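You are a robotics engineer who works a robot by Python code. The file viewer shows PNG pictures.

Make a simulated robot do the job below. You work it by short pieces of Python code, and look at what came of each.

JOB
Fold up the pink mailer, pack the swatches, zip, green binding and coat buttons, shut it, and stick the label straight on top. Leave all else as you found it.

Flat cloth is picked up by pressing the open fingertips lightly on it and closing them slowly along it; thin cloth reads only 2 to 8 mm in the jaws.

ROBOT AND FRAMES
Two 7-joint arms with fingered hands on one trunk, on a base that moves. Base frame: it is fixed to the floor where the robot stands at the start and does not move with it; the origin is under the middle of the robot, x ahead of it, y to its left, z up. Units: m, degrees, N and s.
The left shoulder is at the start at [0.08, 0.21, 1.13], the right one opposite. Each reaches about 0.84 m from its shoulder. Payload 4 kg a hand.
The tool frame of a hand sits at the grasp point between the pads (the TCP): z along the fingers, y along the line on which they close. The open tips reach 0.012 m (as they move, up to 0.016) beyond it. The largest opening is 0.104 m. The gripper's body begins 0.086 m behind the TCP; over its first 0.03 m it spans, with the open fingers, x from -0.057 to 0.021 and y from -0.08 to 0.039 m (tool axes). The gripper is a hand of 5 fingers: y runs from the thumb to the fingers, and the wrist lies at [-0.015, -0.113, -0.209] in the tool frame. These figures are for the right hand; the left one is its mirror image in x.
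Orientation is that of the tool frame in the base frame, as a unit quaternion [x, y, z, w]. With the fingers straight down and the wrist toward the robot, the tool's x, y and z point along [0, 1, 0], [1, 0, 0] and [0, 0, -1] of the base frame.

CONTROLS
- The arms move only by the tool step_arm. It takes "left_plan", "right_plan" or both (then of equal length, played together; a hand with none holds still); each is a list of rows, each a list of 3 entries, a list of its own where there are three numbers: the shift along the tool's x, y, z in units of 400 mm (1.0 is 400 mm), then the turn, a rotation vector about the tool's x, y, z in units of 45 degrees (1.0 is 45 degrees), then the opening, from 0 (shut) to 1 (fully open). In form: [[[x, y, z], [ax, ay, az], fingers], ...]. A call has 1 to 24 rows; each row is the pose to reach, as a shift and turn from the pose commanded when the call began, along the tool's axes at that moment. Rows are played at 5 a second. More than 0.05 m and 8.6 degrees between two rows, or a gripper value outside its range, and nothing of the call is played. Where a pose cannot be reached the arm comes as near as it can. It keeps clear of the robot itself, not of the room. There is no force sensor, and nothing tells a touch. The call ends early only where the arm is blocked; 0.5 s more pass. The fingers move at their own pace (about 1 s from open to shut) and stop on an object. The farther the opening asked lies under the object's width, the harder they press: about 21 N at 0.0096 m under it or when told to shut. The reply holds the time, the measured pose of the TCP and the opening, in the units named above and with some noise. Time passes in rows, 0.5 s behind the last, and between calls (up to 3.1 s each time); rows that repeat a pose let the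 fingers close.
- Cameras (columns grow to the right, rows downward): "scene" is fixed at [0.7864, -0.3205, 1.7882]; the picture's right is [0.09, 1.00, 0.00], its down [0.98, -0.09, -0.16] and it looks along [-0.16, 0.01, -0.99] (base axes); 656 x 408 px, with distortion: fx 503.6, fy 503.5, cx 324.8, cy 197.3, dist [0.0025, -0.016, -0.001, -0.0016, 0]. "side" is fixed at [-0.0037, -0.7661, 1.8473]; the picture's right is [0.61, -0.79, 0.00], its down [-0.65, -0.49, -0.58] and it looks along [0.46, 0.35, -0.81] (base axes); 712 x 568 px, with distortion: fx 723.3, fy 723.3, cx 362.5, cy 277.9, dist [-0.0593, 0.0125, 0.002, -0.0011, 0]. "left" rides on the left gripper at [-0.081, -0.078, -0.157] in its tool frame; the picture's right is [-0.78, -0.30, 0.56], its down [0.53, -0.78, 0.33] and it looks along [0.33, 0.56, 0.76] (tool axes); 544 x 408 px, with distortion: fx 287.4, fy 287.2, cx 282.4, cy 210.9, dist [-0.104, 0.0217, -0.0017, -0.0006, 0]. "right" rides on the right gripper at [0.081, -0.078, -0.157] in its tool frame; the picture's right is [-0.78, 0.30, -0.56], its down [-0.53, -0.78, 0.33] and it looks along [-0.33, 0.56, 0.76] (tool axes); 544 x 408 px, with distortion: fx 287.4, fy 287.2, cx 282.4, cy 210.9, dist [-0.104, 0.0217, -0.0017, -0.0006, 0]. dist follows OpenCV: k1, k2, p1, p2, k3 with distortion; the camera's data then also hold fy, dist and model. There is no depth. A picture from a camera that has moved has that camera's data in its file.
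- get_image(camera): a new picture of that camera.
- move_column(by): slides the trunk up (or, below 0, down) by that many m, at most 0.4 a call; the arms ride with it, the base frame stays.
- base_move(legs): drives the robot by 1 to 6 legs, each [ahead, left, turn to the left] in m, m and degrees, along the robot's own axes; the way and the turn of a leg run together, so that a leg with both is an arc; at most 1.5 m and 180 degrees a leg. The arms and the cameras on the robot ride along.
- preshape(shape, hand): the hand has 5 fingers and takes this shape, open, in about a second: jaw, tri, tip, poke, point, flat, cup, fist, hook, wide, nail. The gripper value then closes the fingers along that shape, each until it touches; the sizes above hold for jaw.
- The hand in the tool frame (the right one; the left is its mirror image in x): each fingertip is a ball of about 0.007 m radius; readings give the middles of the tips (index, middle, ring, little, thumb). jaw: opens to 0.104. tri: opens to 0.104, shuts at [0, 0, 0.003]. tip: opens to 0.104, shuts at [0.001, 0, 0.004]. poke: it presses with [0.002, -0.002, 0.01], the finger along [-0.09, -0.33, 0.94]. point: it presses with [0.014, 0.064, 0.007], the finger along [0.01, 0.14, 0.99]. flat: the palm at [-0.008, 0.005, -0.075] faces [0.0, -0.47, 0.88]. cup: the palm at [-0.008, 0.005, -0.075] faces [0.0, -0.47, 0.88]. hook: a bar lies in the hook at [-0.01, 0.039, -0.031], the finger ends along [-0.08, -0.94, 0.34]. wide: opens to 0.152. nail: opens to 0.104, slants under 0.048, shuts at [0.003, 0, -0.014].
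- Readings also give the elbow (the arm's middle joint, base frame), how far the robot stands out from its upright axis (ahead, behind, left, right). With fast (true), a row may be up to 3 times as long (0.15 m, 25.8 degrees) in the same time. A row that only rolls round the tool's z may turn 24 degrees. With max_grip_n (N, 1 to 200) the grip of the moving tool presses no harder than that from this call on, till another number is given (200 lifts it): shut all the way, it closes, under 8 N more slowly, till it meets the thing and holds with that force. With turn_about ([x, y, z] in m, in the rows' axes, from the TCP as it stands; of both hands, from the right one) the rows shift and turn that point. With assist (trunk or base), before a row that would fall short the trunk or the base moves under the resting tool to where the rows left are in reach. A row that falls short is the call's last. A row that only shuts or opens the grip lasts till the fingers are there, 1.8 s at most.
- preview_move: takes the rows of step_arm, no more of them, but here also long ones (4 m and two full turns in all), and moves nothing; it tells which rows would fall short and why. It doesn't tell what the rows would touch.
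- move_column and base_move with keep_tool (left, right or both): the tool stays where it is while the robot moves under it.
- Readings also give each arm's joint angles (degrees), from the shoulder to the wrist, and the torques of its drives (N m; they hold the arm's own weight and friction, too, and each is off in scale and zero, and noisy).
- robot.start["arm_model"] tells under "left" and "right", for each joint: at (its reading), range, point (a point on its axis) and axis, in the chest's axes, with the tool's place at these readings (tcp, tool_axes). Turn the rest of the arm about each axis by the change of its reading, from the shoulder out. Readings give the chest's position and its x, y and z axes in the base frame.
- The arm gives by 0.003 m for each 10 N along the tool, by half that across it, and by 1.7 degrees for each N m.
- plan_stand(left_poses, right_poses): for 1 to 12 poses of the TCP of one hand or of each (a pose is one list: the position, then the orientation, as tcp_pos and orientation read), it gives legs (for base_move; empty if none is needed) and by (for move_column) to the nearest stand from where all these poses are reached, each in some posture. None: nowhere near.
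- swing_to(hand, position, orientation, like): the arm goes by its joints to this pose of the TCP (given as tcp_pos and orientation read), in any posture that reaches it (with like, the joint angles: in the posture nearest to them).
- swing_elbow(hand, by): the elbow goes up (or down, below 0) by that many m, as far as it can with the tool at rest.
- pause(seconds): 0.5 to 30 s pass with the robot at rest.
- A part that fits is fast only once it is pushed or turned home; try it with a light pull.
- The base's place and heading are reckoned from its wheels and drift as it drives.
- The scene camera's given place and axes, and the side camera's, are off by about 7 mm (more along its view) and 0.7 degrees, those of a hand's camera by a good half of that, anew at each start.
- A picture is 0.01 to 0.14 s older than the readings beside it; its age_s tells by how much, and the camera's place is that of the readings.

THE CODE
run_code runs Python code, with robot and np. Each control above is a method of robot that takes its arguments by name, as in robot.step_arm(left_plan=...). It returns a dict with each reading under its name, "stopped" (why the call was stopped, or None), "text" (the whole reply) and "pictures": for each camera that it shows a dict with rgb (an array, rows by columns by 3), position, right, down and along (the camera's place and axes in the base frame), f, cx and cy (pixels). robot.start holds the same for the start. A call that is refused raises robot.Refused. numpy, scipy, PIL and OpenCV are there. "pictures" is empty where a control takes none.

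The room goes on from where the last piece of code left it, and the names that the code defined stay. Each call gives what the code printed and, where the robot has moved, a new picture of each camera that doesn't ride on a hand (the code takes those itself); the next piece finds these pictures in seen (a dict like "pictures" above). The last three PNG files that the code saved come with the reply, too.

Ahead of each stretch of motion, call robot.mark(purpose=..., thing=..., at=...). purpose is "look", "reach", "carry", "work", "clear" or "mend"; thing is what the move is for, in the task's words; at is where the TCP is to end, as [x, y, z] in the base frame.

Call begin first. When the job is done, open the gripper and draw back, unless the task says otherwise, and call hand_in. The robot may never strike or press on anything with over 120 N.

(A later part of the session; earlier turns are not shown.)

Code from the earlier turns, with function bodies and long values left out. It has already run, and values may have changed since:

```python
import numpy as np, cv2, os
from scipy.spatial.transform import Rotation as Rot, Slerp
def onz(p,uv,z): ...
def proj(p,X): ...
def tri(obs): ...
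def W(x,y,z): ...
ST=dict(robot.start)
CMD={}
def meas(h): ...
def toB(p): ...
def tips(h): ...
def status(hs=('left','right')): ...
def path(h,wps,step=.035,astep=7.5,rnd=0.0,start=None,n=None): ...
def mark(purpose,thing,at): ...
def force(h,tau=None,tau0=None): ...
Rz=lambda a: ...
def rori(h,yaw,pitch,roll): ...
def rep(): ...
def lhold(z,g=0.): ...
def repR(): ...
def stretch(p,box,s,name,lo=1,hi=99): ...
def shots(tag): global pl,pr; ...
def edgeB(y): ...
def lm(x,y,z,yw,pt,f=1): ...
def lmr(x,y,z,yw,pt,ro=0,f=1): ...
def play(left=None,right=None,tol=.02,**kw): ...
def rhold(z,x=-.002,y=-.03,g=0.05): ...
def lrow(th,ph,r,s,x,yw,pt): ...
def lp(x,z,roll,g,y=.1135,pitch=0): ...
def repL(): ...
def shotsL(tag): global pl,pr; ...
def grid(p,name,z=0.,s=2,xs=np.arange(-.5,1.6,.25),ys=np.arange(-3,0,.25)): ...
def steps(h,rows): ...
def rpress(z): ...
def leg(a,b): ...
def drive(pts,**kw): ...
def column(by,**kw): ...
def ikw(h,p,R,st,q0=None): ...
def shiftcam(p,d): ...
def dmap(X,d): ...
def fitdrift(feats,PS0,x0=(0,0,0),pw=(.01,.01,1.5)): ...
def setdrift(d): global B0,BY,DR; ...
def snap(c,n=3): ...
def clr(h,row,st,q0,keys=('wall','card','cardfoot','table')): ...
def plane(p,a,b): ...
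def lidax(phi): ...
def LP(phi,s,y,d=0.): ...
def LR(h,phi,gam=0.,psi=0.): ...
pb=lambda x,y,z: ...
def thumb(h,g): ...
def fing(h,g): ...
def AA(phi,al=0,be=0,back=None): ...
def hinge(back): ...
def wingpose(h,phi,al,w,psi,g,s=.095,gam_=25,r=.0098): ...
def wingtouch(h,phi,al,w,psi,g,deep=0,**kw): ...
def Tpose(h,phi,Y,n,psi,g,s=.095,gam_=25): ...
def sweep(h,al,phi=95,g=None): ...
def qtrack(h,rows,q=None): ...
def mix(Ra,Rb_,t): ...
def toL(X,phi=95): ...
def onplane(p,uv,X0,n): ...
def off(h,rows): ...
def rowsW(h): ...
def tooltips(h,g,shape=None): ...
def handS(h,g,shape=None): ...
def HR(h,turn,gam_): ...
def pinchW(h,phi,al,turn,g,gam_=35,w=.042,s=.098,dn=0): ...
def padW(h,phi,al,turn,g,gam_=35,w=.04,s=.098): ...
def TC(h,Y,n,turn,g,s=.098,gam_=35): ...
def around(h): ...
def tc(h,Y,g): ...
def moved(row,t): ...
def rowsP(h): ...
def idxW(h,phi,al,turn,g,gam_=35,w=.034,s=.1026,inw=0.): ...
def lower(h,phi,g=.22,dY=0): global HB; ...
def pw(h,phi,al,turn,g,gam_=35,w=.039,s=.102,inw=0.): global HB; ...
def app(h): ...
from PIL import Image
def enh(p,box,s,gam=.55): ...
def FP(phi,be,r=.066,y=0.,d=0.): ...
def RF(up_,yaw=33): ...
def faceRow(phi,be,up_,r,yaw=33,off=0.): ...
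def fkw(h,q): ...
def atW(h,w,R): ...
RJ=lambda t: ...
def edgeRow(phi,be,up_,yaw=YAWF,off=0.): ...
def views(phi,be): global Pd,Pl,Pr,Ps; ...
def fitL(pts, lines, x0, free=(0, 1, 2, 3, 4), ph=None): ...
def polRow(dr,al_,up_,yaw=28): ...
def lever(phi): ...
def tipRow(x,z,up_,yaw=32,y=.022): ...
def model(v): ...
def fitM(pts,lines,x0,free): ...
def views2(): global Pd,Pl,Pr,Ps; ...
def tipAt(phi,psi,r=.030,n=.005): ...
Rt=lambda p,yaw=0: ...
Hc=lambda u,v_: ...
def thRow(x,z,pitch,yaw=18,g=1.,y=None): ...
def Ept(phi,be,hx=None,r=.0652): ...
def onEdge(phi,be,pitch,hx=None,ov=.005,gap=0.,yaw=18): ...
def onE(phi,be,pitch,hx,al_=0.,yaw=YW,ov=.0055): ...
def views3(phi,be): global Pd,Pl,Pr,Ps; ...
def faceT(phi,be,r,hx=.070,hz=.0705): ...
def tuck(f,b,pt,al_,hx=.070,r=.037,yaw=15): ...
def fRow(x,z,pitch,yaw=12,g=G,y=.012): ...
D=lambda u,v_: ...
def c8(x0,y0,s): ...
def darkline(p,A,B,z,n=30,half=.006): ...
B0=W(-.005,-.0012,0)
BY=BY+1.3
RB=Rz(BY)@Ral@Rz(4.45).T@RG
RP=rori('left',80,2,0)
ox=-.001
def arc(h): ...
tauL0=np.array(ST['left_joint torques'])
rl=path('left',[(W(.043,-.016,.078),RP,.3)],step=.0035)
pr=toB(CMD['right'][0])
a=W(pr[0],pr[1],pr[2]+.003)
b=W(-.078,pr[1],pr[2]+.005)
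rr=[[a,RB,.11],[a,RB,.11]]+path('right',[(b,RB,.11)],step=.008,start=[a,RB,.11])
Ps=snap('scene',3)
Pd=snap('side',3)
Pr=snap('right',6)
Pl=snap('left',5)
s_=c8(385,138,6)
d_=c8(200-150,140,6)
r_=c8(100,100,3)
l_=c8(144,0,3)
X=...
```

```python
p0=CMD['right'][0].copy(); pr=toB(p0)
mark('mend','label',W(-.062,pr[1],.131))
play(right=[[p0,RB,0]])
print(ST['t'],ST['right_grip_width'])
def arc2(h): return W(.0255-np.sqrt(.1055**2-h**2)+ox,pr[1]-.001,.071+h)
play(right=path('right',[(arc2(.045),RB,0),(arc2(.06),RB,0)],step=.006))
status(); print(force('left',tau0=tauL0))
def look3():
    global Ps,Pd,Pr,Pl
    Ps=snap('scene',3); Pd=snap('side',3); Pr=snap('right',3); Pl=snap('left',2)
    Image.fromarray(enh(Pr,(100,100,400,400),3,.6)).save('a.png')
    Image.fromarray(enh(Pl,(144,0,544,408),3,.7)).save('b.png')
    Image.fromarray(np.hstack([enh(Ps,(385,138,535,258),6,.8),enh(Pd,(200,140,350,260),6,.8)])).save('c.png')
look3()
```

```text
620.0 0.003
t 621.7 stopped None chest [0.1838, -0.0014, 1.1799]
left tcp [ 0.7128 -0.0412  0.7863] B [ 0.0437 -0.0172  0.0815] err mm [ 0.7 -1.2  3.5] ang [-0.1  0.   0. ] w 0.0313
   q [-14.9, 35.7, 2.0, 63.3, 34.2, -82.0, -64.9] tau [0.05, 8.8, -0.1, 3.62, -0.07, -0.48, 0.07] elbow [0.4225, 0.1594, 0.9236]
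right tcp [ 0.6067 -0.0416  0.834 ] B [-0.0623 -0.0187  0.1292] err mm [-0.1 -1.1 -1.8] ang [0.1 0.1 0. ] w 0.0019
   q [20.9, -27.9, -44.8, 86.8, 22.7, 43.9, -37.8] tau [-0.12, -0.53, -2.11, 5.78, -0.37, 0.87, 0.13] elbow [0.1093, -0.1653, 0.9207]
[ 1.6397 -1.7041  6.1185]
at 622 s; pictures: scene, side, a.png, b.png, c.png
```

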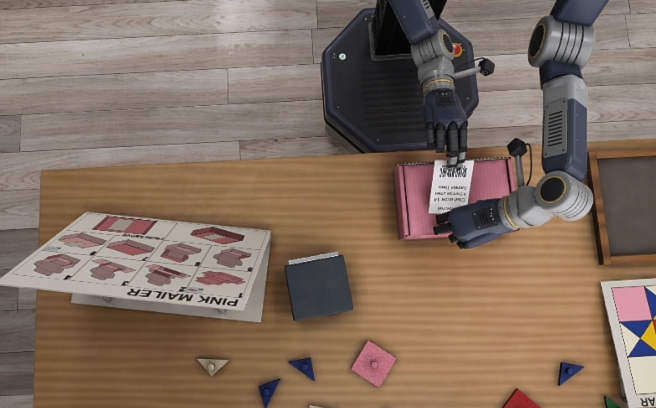

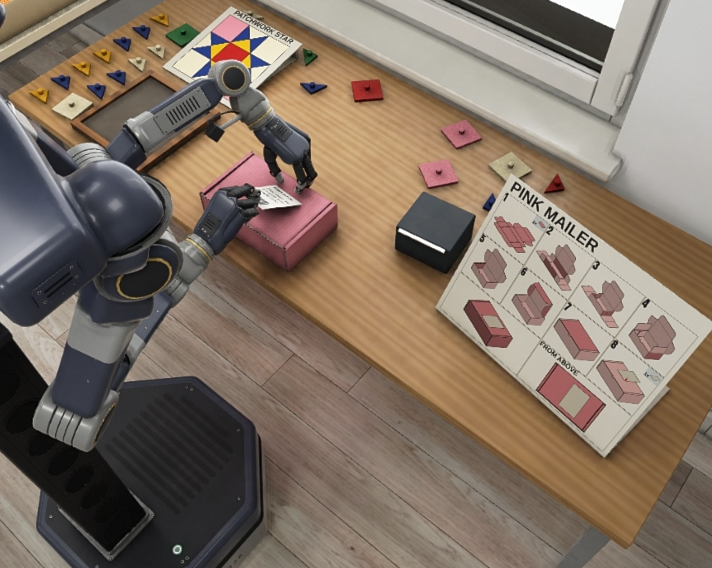

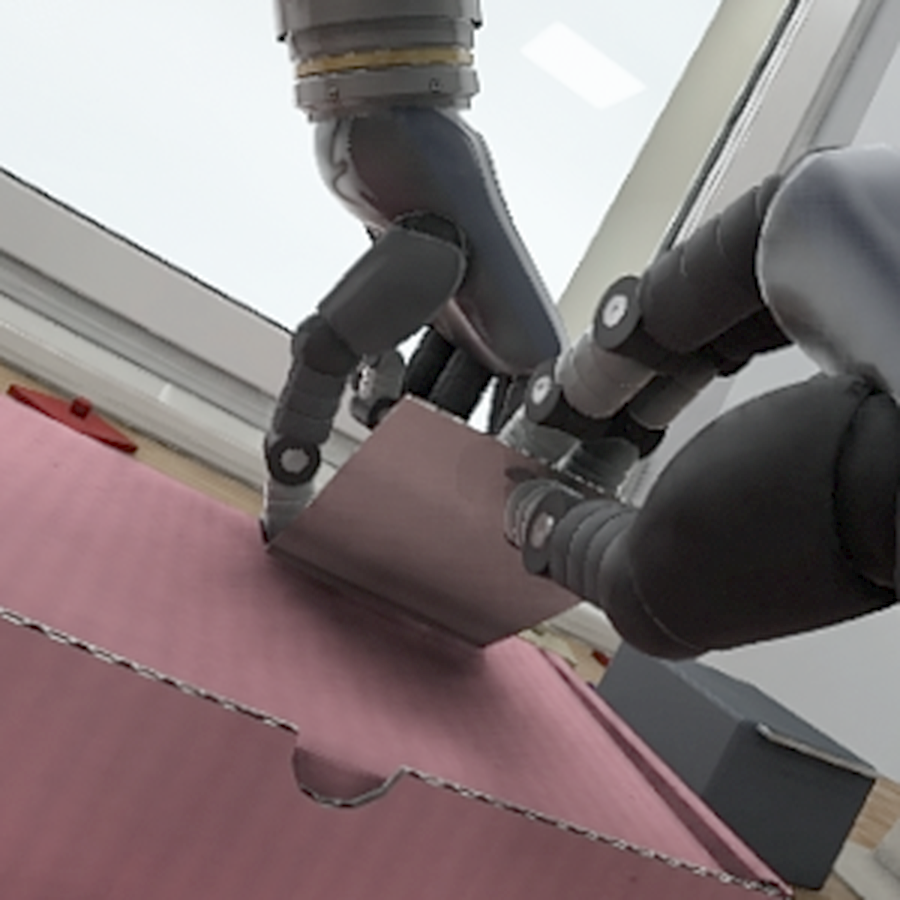

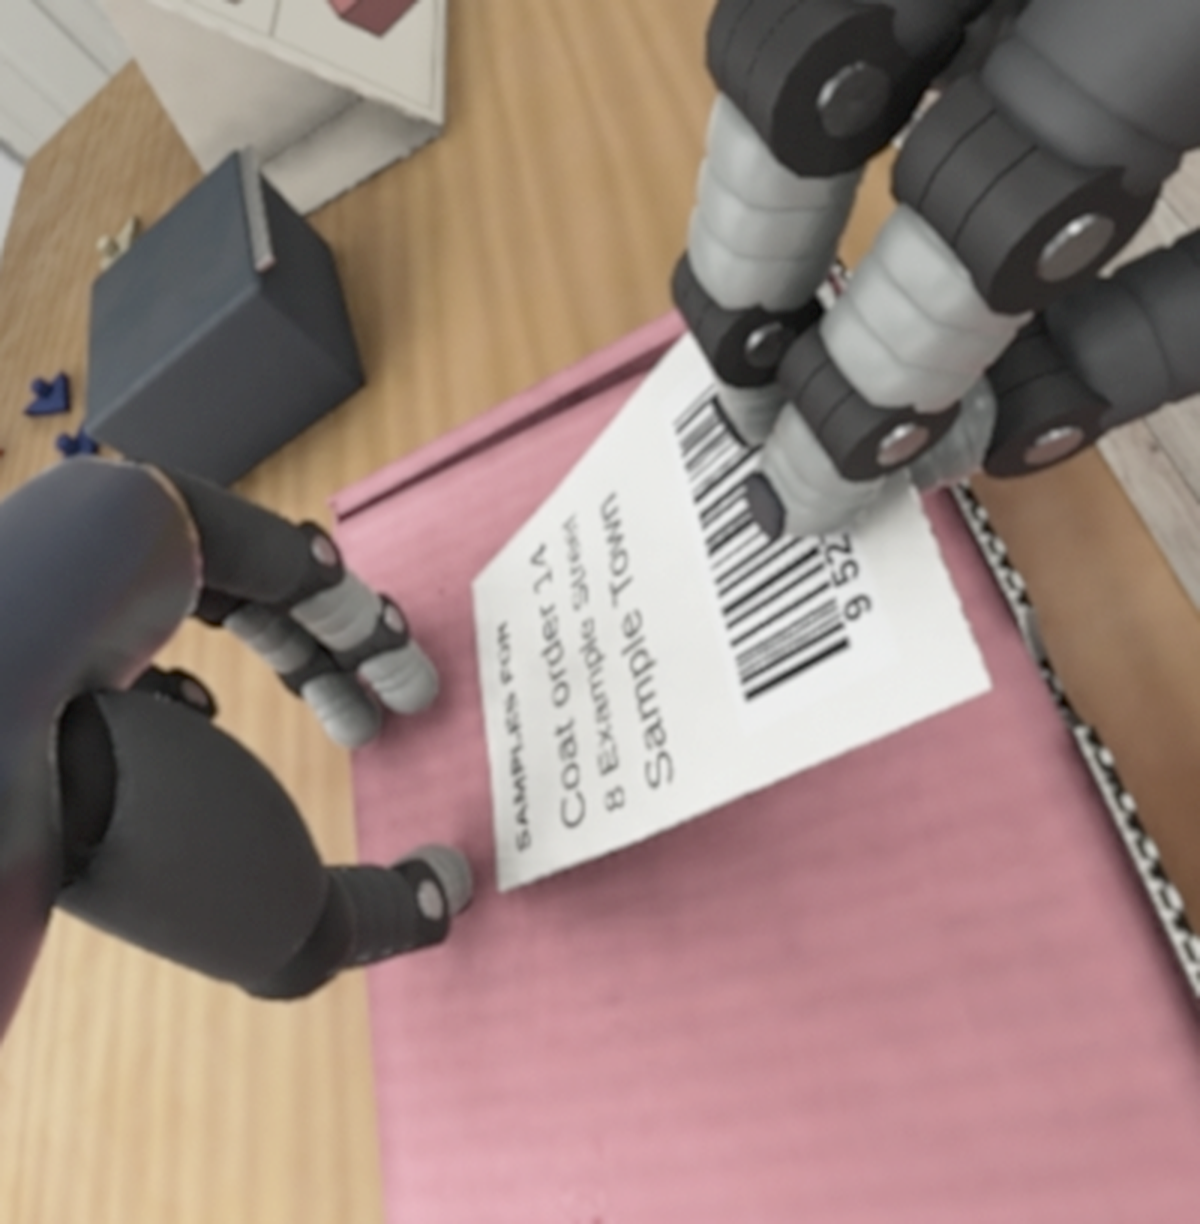

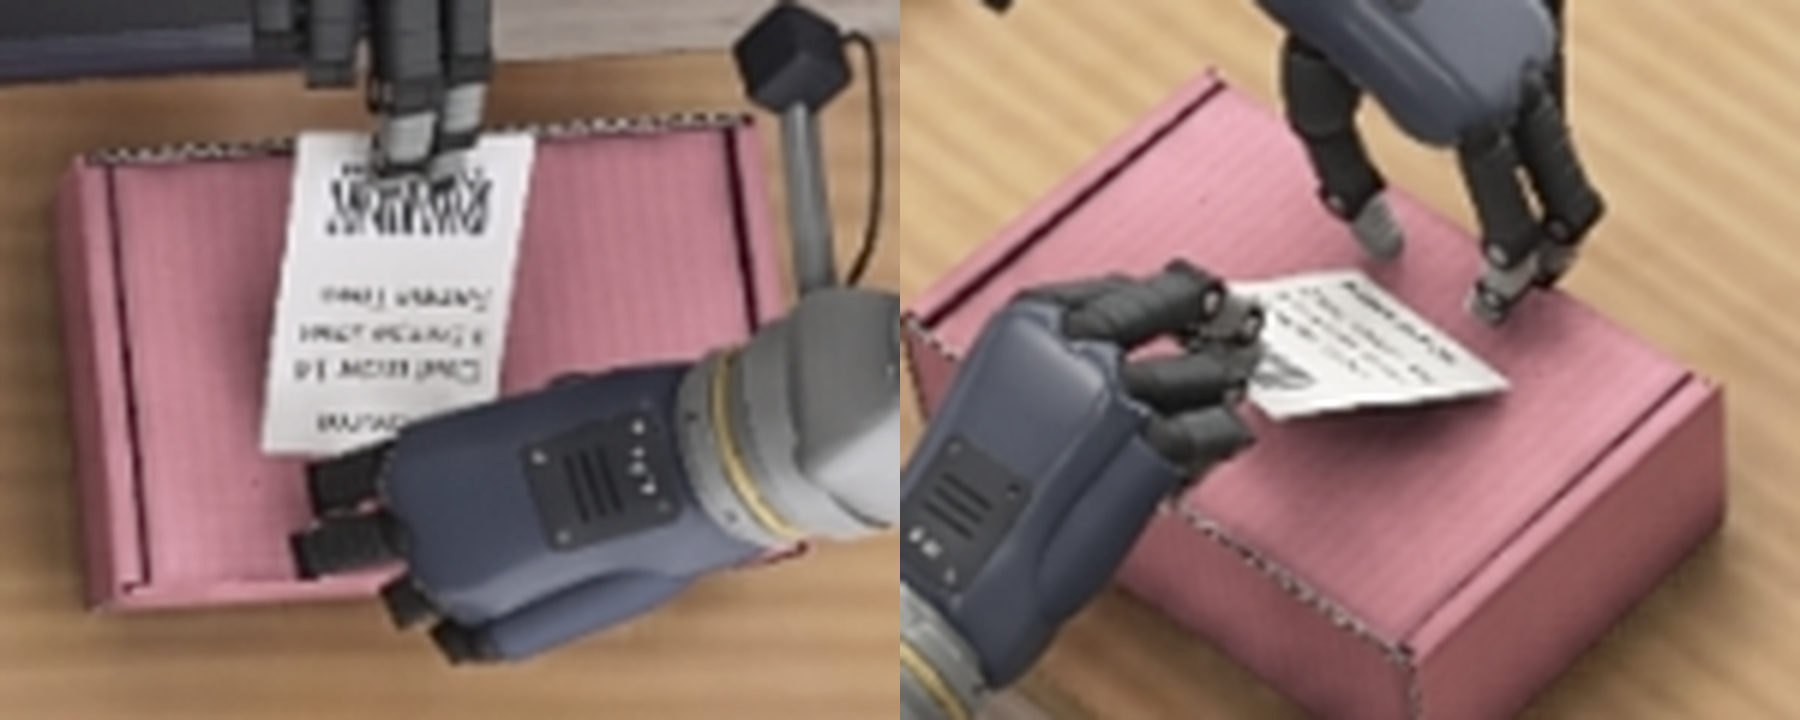

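```python
s_=c8(385,138,6); d_=c8(200-150,140,6); r_=c8(100,100,3); l_=c8(144,0,3)
for k,o in {'RR':[(Ps,s_(260,451)),(Pd,d_(1511,388)),(Pr,r_(484,647))],'RL':[(Pd,d_(1354,269)),(Pr,r_(266,549))],'FL':[(Ps,s_(536,133)),(Pr,r_(408,394))],'FR':[(Ps,s_(298,132))]}.items():
    if len(o)>1: X,res=tri(o); print(k,toB(X),res)
    else: print(k,toB(onz(*o[0],X[2])))
print('left cam',toB(onz(Pl,l_(471,582),.776)),toB(onz(Pl,l_(498,893),.776)))
# rigid shift of the box from wall tops, against the picture before the label (PsBox)
def rect(p,z=.776,res=.0005):
    xs=np.arange(-.1,.1,res); ys=np.arange(-.14,.14,res); Xg,Yg=np.meshgrid(xs,ys,indexing='ij')
    Pw=B0+np.stack([Xg,Yg,np.full_like(Xg,z-B0[2])],-1).reshape(-1,3)@Rz(BY).T
    uv=proj(p,Pw).astype(np.float32).reshape(*Xg.shape,2)
    return cv2.remap(p['rgb'],uv[...,0],uv[...,1],cv2.INTER_CUBIC)[::-1,::-1]
def gridB(im,res=.0005):
    im=cv2.resize(im,None,fx=2,fy=2,interpolation=cv2.INTER_CUBIC); f=lambda x,y:(int(round((.14-y)/res*2-1)),int(round((.1-x)/res*2-1)))
    for y in (-.107,.107): cv2.line(im,f(-.072,y),f(.072,y),(0,255,0),1)
    for x in (-.0745,.072): cv2.line(im,f(x,-.118),f(x,.118),(0,255,0),1)
    return im
old=[toB(onz(Ps,s_(*uv),.776))[:2] for uv in ((80,186),(135,622),(752,126),(815,555))]
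new=[toB(onz(Ps,s_(*uv),.776))[:2] for uv in ((79,157),(124,592),(754,117),(806,547))]
old=np.array(old);new=np.array(new); print(old,new)
oc=old-old.mean(0); nc=new-new.mean(0); th=np.degrees(np.arctan2((oc[:,0]*nc[:,1]-oc[:,1]*nc[:,0]).sum(),(oc*nc).sum())); print(th,new.mean(0)-old.mean(0))
B0old,BYold=B0.copy(),BY
B0=W(*(new.mean(0)-old.mean(0)),0); BY=BY+th; print(B0,BY)
Image.fromarray(np.vstack([gridB(rect(Ps)),gridB(rect(Pd))])).save('a.png')
```

```text
RR [ 0.0206 -0.0664  0.0717] [array([ 0. , -0.1]), array([ 0.1, -0.1]), array([-0.1,  0.1])]
RL [0.03   0.0103 0.0705] [array([0., 0.]), array([-0. , -0.2])]
FL [-0.0664  0.0218  0.1325] [array([-0.1, -0. ]), array([-0.2, -0.3])]
FR [-0.074  -0.0542  0.1325]
left cam [ 0.0278 -0.0678  0.0712] [0.0355 0.01   0.0712]
[[-0.0757 -0.1159]
 [ 0.0739 -0.1152]
 [-0.0744  0.116 ]
 [ 0.0735  0.1146]] [[-0.0858 -0.1151]
 [ 0.0636 -0.1176]
 [-0.0775  0.1172]
 [ 0.0705  0.112 ]]
-1.6600454209720699 [-0.0066 -0.0008]
[ 0.6626 -0.0242  0.7048] -2.2773381432617743
at 622 s; pictures: a.png
```

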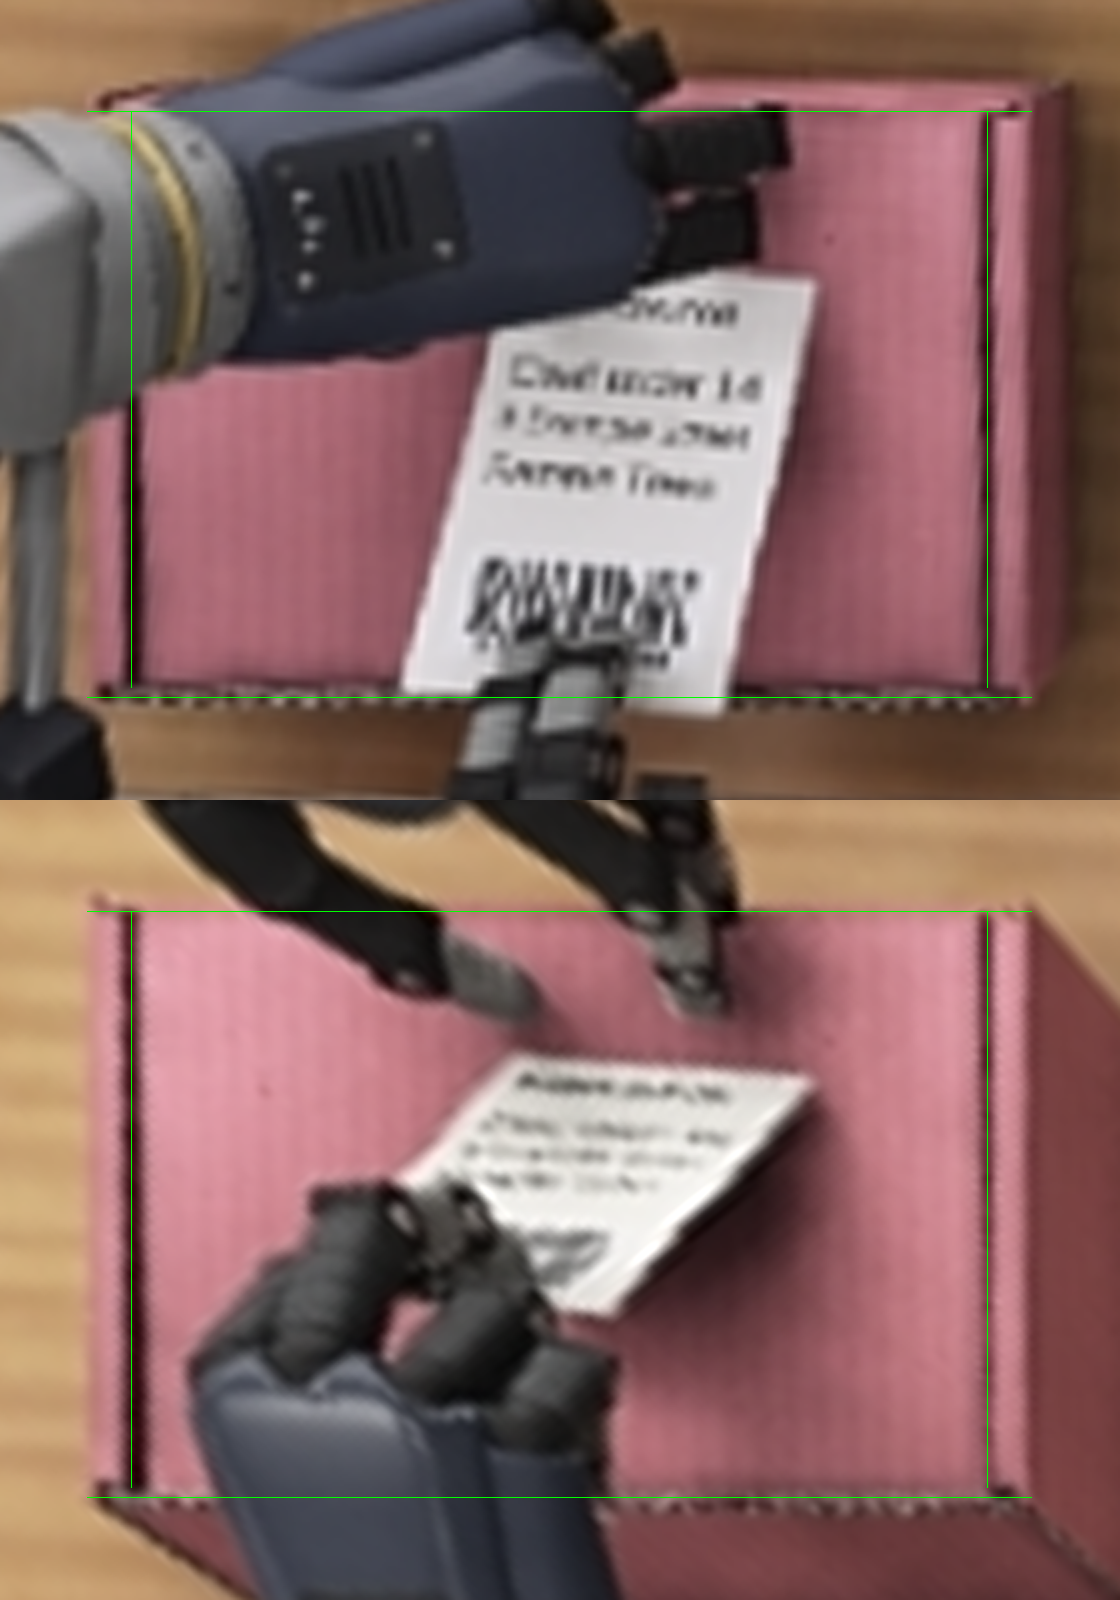

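```python
RB2=Rz(5.35)@RB; RP=rori('left',80,2,0)
pl=toB(CMD['left'][0]); pr=toB(CMD['right'][0]); print(pl,pr)
H2=W(-.022,-.0195,.151)
rl=path('left',[(W(pl[0],pl[1],.095),None,.3),(W(.058,-.014,.121),RP,.3)],step=.011,rnd=.8)
rr=path('right',[(W(pr[0]+.004,pr[1],.148),mix(RB,RB2,.3),0),(H2,RB2,0)],step=.007,rnd=1)
print(len(rl),len(rr))
mark('mend','label',H2)
play(left=rl,right=rr)
status(); look3()
```

```text
[ 0.05   -0.0138  0.078 ] [-0.0552 -0.0185  0.131 ]
5 7
t 623.6 stopped None chest [0.1863, -0.0002, 1.1799]
left tcp [ 0.7189 -0.0404  0.8268] B [ 0.0569 -0.0139  0.122 ] err mm [-1.1  0.1  1. ] ang [-0.1  0.4  0.3] w 0.0311
   q [-14.4, 39.5, 1.7, 65.3, 34.5, -87.8, -62.8] tau [-0.31, 13.02, 0.32, 6.05, 0.78, 0.35, 0.04] elbow [0.4393, 0.1548, 0.9366]
right tcp [ 0.6395 -0.0426  0.8559] B [-0.0224 -0.0193  0.1511] err mm [-0.4  0.3  0.1] ang [-0.1  0.2 -0.1] w 0.0019
   q [19.0, -22.9, -42.2, 90.9, 22.7, 33.6, -34.9] tau [0.64, 0.54, -2.17, 6.08, -0.16, 0.77, -0.01] elbow [0.127, -0.18, 0.9087]
at 624 s; pictures: scene, side, a.png, b.png, c.png
```

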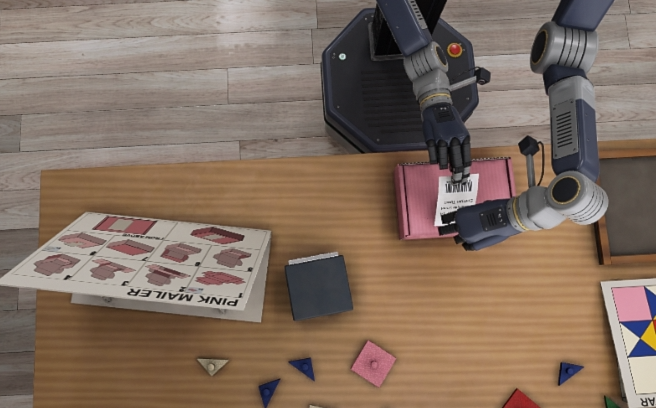

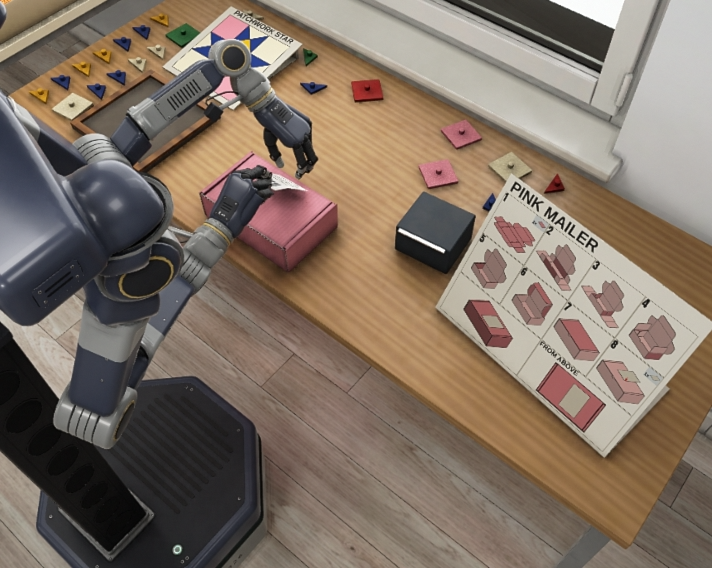

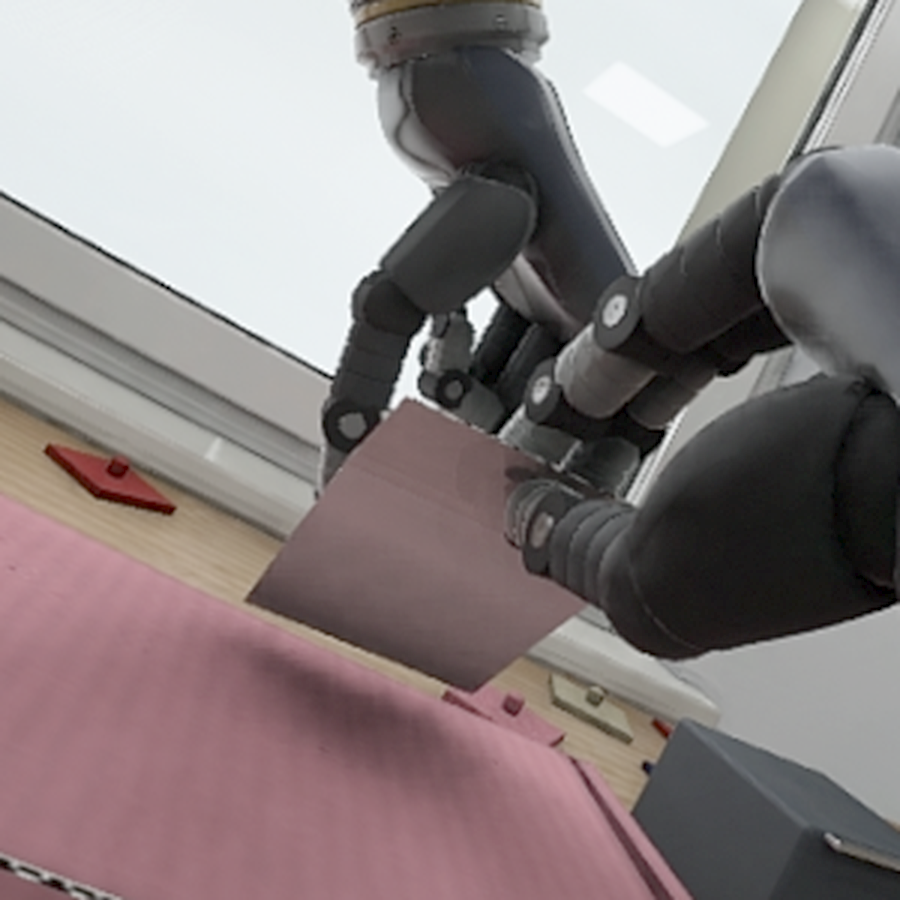

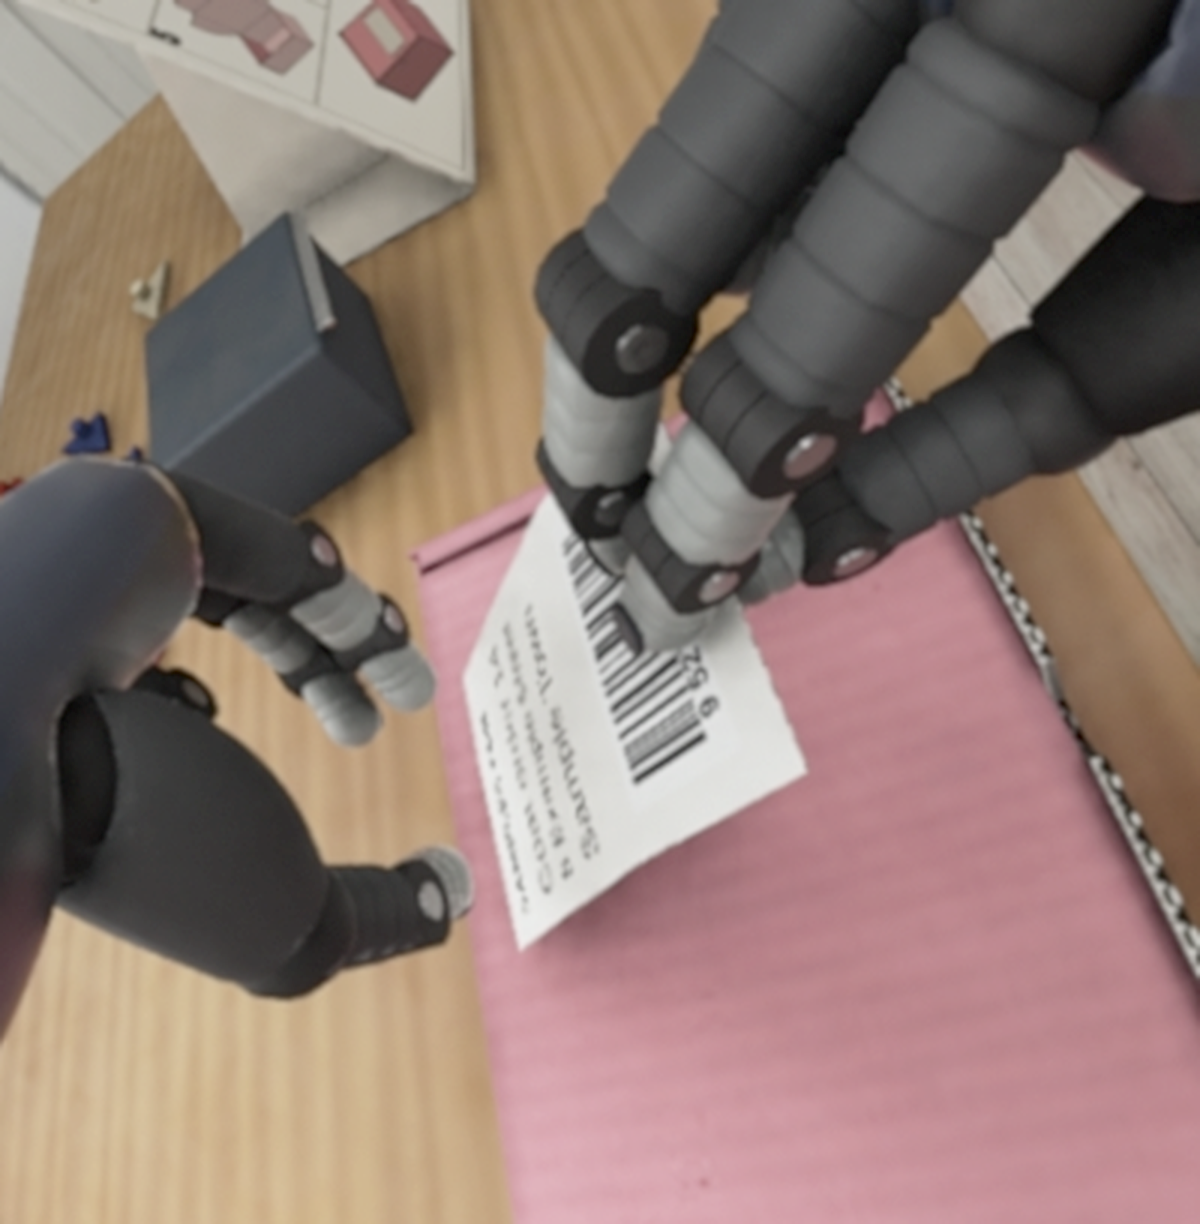

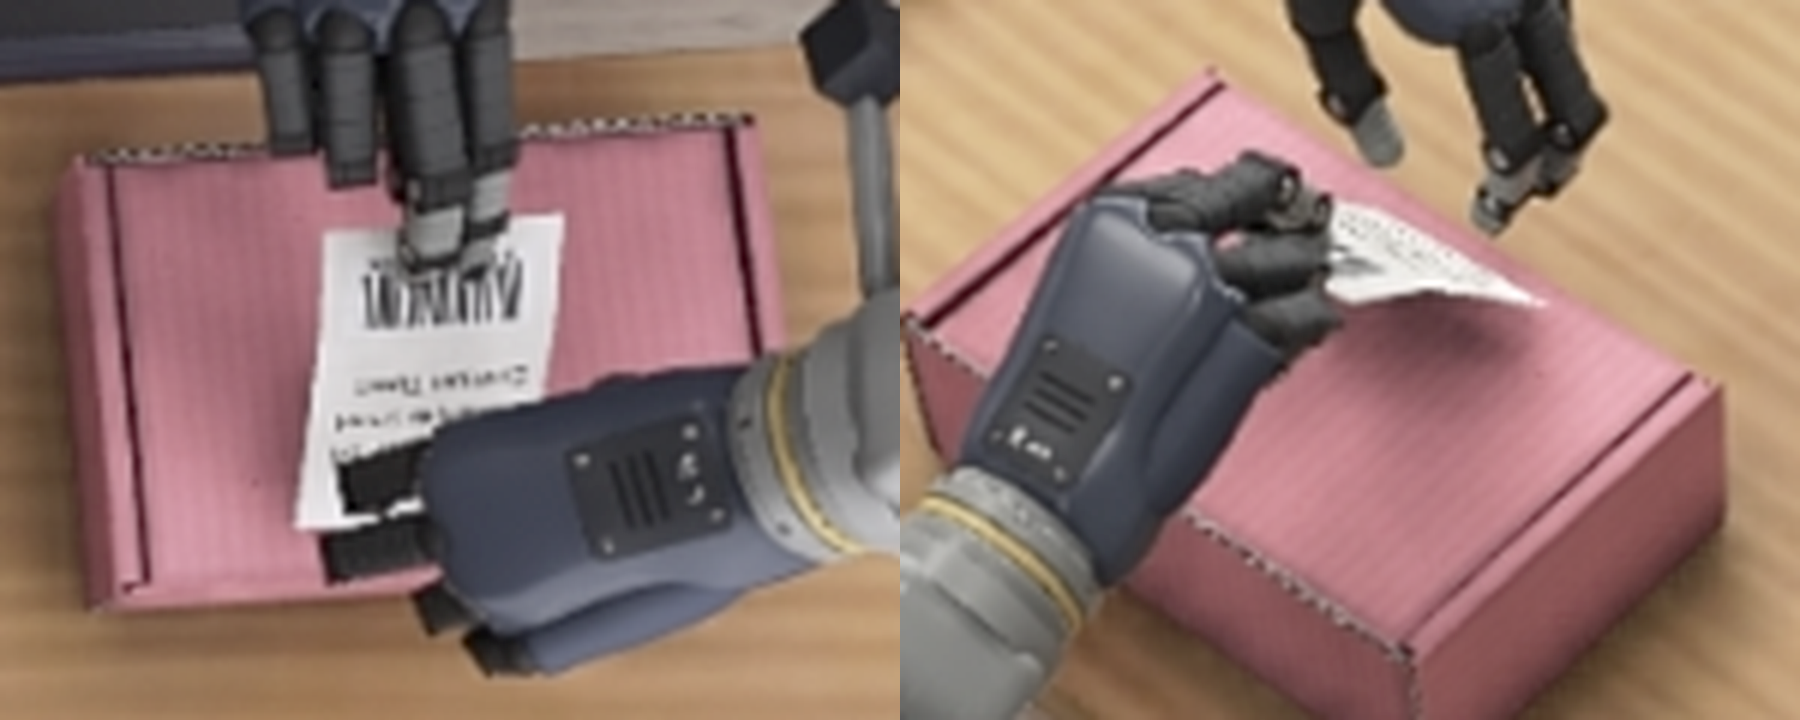

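```python
LC={}
for k,o in {'RR':[(Ps,s_(295,527)),(Pd,d_(1552,306)),(Pr,r_(471,692))],'RL':[(Pl,l_(519,951)),(Pr,r_(245,600))],'FL':[(Ps,s_(566,213)),(Pr,r_(408,398))],'FR':[(Ps,s_(325,231))]}.items():
    if len(o)>1: X,res=tri(o); print(k,toB(X),res)
    else: X=onz(*o[0],X[2]); print(k,toB(X))
    LC[k]=X
X,res=tri([(Pl,l_(463,678)),(Pr,r_(471,692))]); print('RR l+r',toB(X),res)
X,res=tri([(Pl,l_(807,771)),(Pr,r_(408,398))]); print('FL l+r',toB(X),res)
print('left cam lid rear',toB(onz(Pl,l_(421,571),.776)),toB(onz(Pl,l_(455,830),.774)),toB(onz(Pl,l_(512,1200),.774)),'front',toB(onz(Pl,l_(900,400),.776)),toB(onz(Pl,l_(1195,970),.776)))
print(np.round((tips('right')-meas('right')[0])@meas('right')[1],4))
```

```text
RR [ 0.0577 -0.057   0.0806] [array([0.4, 0.5]), array([-0.4,  0.2]), array([1.1, 0.3])]
RL [0.0608 0.0193 0.0766] [array([0.1, 0.4]), array([0.3, 0.1])]
FL [-0.0298  0.0208  0.1528] [array([-0.1, -0. ]), array([-0.4, -0.3])]
FR [-0.0291 -0.0549  0.1528]
RR l+r [ 0.0619 -0.058   0.0794] [array([0.1, 0.6]), array([0.5, 0.1])]
FL l+r [-0.0266  0.0197  0.1527] [array([0.1, 0.7]), array([0.5, 0.1])]
left cam lid rear [ 0.0747 -0.1072  0.0712] [ 0.0779 -0.0193  0.0692] [0.0777 0.0746 0.0692] front [-0.0723 -0.0878  0.0712] [-0.0712  0.0538  0.0712]
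[[ 0.0082  0.0027  0.0028]
 [-0.0085  0.0034  0.003 ]
 [-0.0247 -0.0052 -0.0649]
 [-0.0371 -0.0063 -0.0702]
 [-0.0005 -0.0089  0.0019]]
at 624 s; pictures: none, as the robot has not moved
```

```python
RB3=Rz(-.4)@Rot.from_rotvec(np.radians(1.8)*(Rz(BY)@[1,0,0])).as_matrix()@RB2
y0=-.0205
def arc3(h,sl=0): return W(.0575-np.sqrt(.1052**2-h**2)+sl,y0,.071+h)
wr=[(W(-.022,y0,.143),RB3,0)]+[(arc3(h),RB3,0) for h in (.06,.05,.04,.031,.025)]
rr=path('right',wr,step=.006); print(len(rr),[toB(w[0]) for w in wr])
n=len(rr)
rl=[CMD['left']]*3+path('left',[(W(.048,-.017,.106),RP,.3),(W(.043,-.018,.09),RP,.3)],n=n-3,rnd=.5)
dn=path('left',[(W(.043,-.018,.0765),RP,.3)],step=.0045,start=rl[-1])
mark('mend','label',rr[-1][0])
play(left=rl+dn,right=rr)
status(); print(force('left',tau0=tauL0)); look3()
```

```text
11 [array([-0.022 , -0.0205,  0.143 ]), array([-0.0289, -0.0205,  0.131 ]), array([-0.0351, -0.0205,  0.121 ]), array([-0.0398, -0.0205,  0.111 ]), array([-0.043 , -0.0205,  0.102 ]), array([-0.0447, -0.0205,  0.096 ])]
t 627.4 stopped None chest [0.1832, 0.0002, 1.1804]
left tcp [ 0.7052 -0.0445  0.7851] B [ 0.0433 -0.0186  0.0803] err mm [ 0.3 -0.6  3.8] ang [0.3 0.2 0.3] w 0.0319
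   q [-15.2, 35.3, 1.2, 64.0, 34.4, -82.7, -64.9] tau [-0.78, 7.63, -0.43, 2.38, -0.02, 0.38, -0.13] elbow [0.423, 0.1583, 0.9254]
right tcp [ 0.6166 -0.043   0.8011] B [-0.0452 -0.0206  0.0963] err mm [-0.6 -0.1  0.3] ang [ 0.   0.  -0.1] w 0.0018
   q [15.4, -21.9, -39.6, 79.6, 20.8, 45.0, -28.0] tau [0.57, 0.18, -1.54, 6.22, -0.26, 0.77, 0.02] elbow [0.1349, -0.1839, 0.9056]
[-1.8916  2.0592 11.9002]
at 627 s; pictures: scene, side, a.png, b.png, c.png
```

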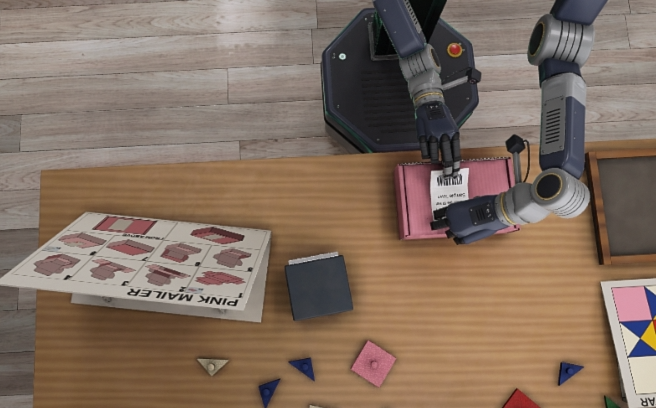

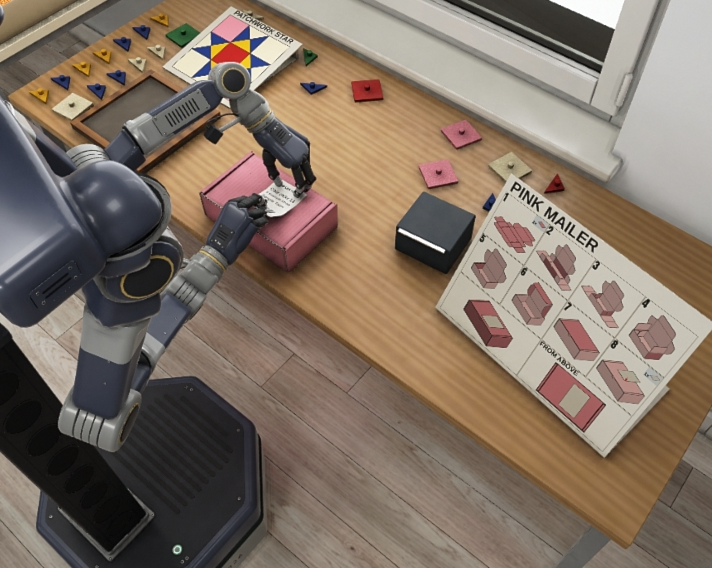

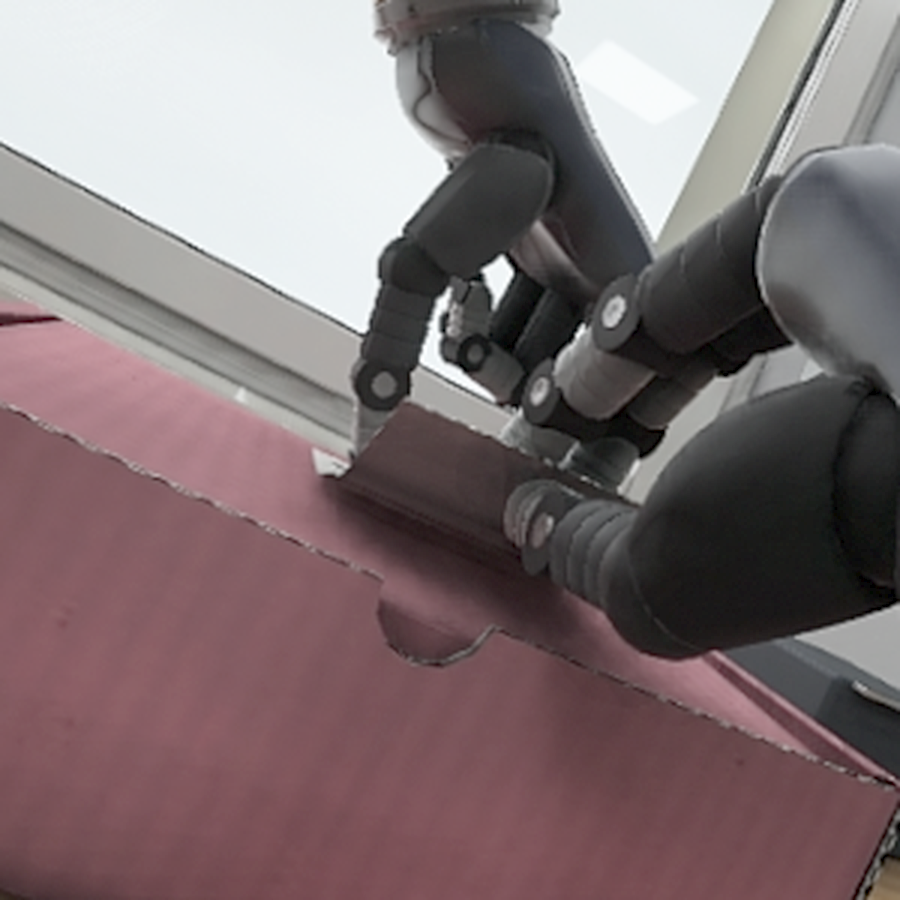

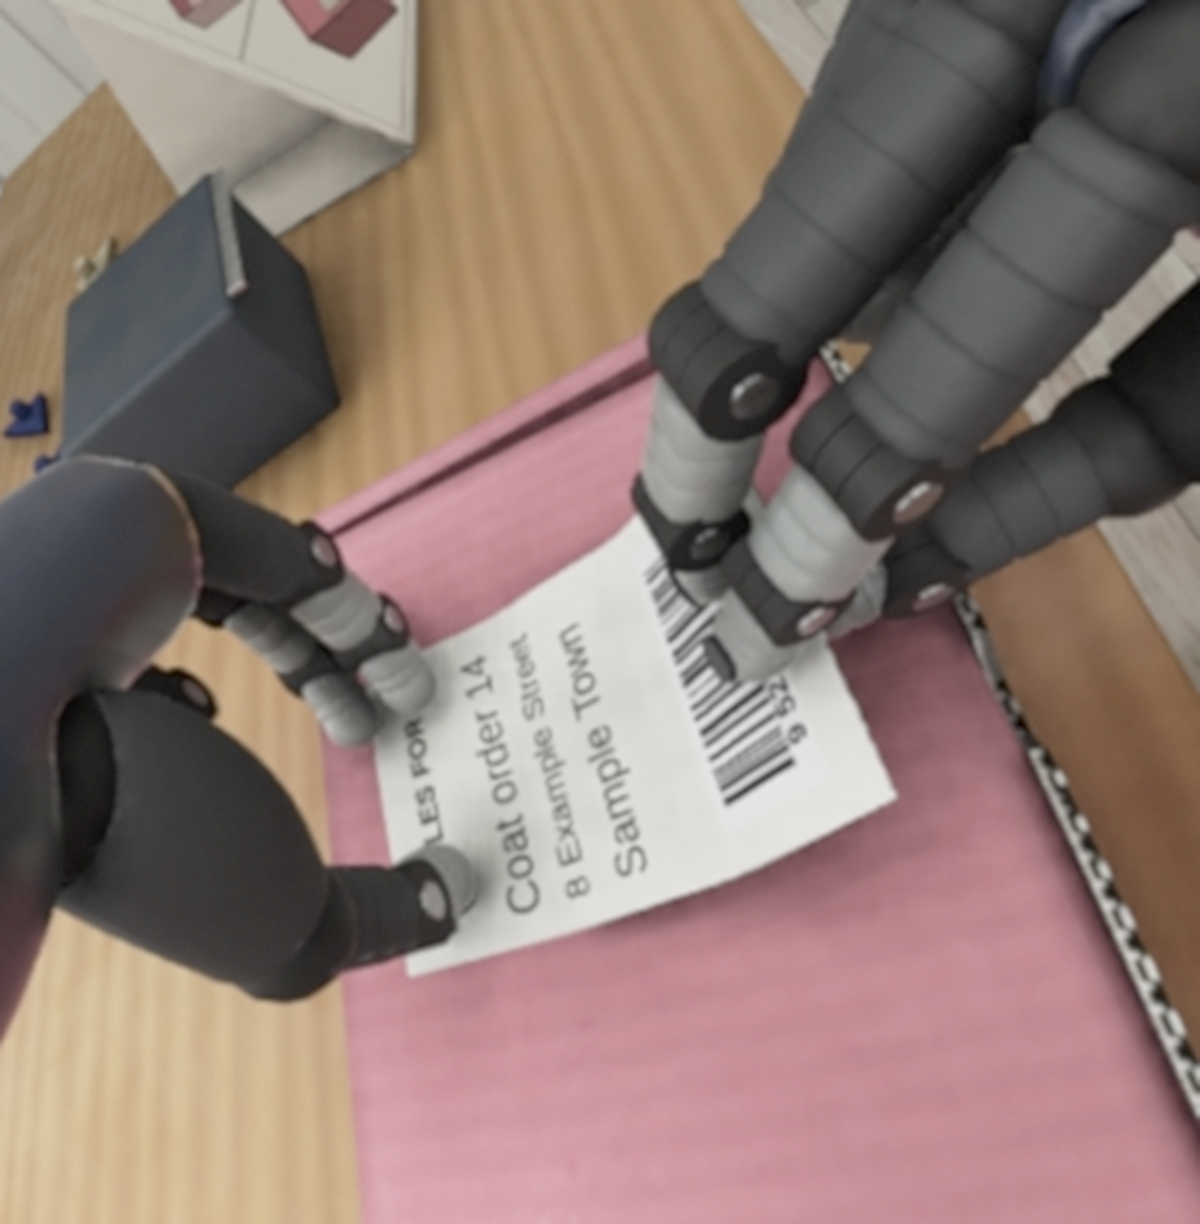

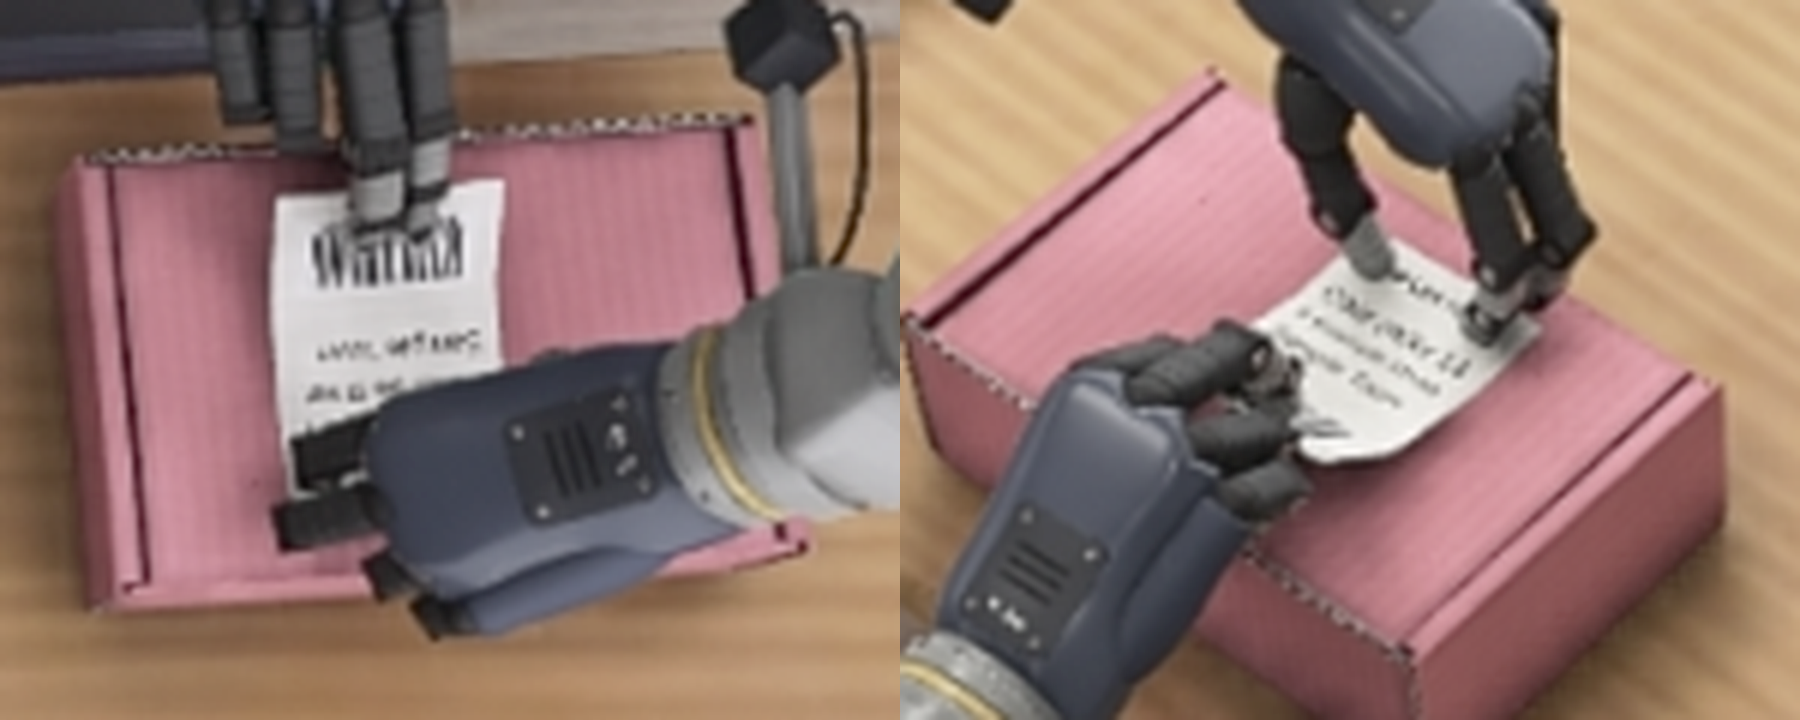

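```python
PrPress=snap('right',6)
rl=path('left',[(W(.043,-.018,.091),RP,.3),(W(.03,-.018,.096),RP,.3),(W(.014,-.018,.096),RP,.3)],step=.008,rnd=.6)
mark('work','label',W(.014,-.018,.08))
play(left=rl)
status(('left',)); look3()
Pr=snap('right',6)
Image.fromarray(np.hstack([enh(PrPress,(190,220,290,300),8,.6),enh(Pr,(190,220,290,300),8,.6)])).save('a.png')
```

```text
t 629.1 stopped None chest [0.1851, -0.0, 1.1799]
left tcp [ 0.6735 -0.0419  0.7994] B [ 0.0116 -0.0172  0.0946] err mm [-2.4  0.9 -1.4] ang [-0.2  0.2  0.2] w 0.0316
   q [-15.9, 30.3, 0.9, 74.3, 34.5, -86.4, -61.2] tau [-0.19, 12.19, 0.29, 5.66, 0.82, 0.31, 0.03] elbow [0.4001, 0.1623, 0.9108]
at 629 s; pictures: scene, side, b.png, c.png, a.png
```

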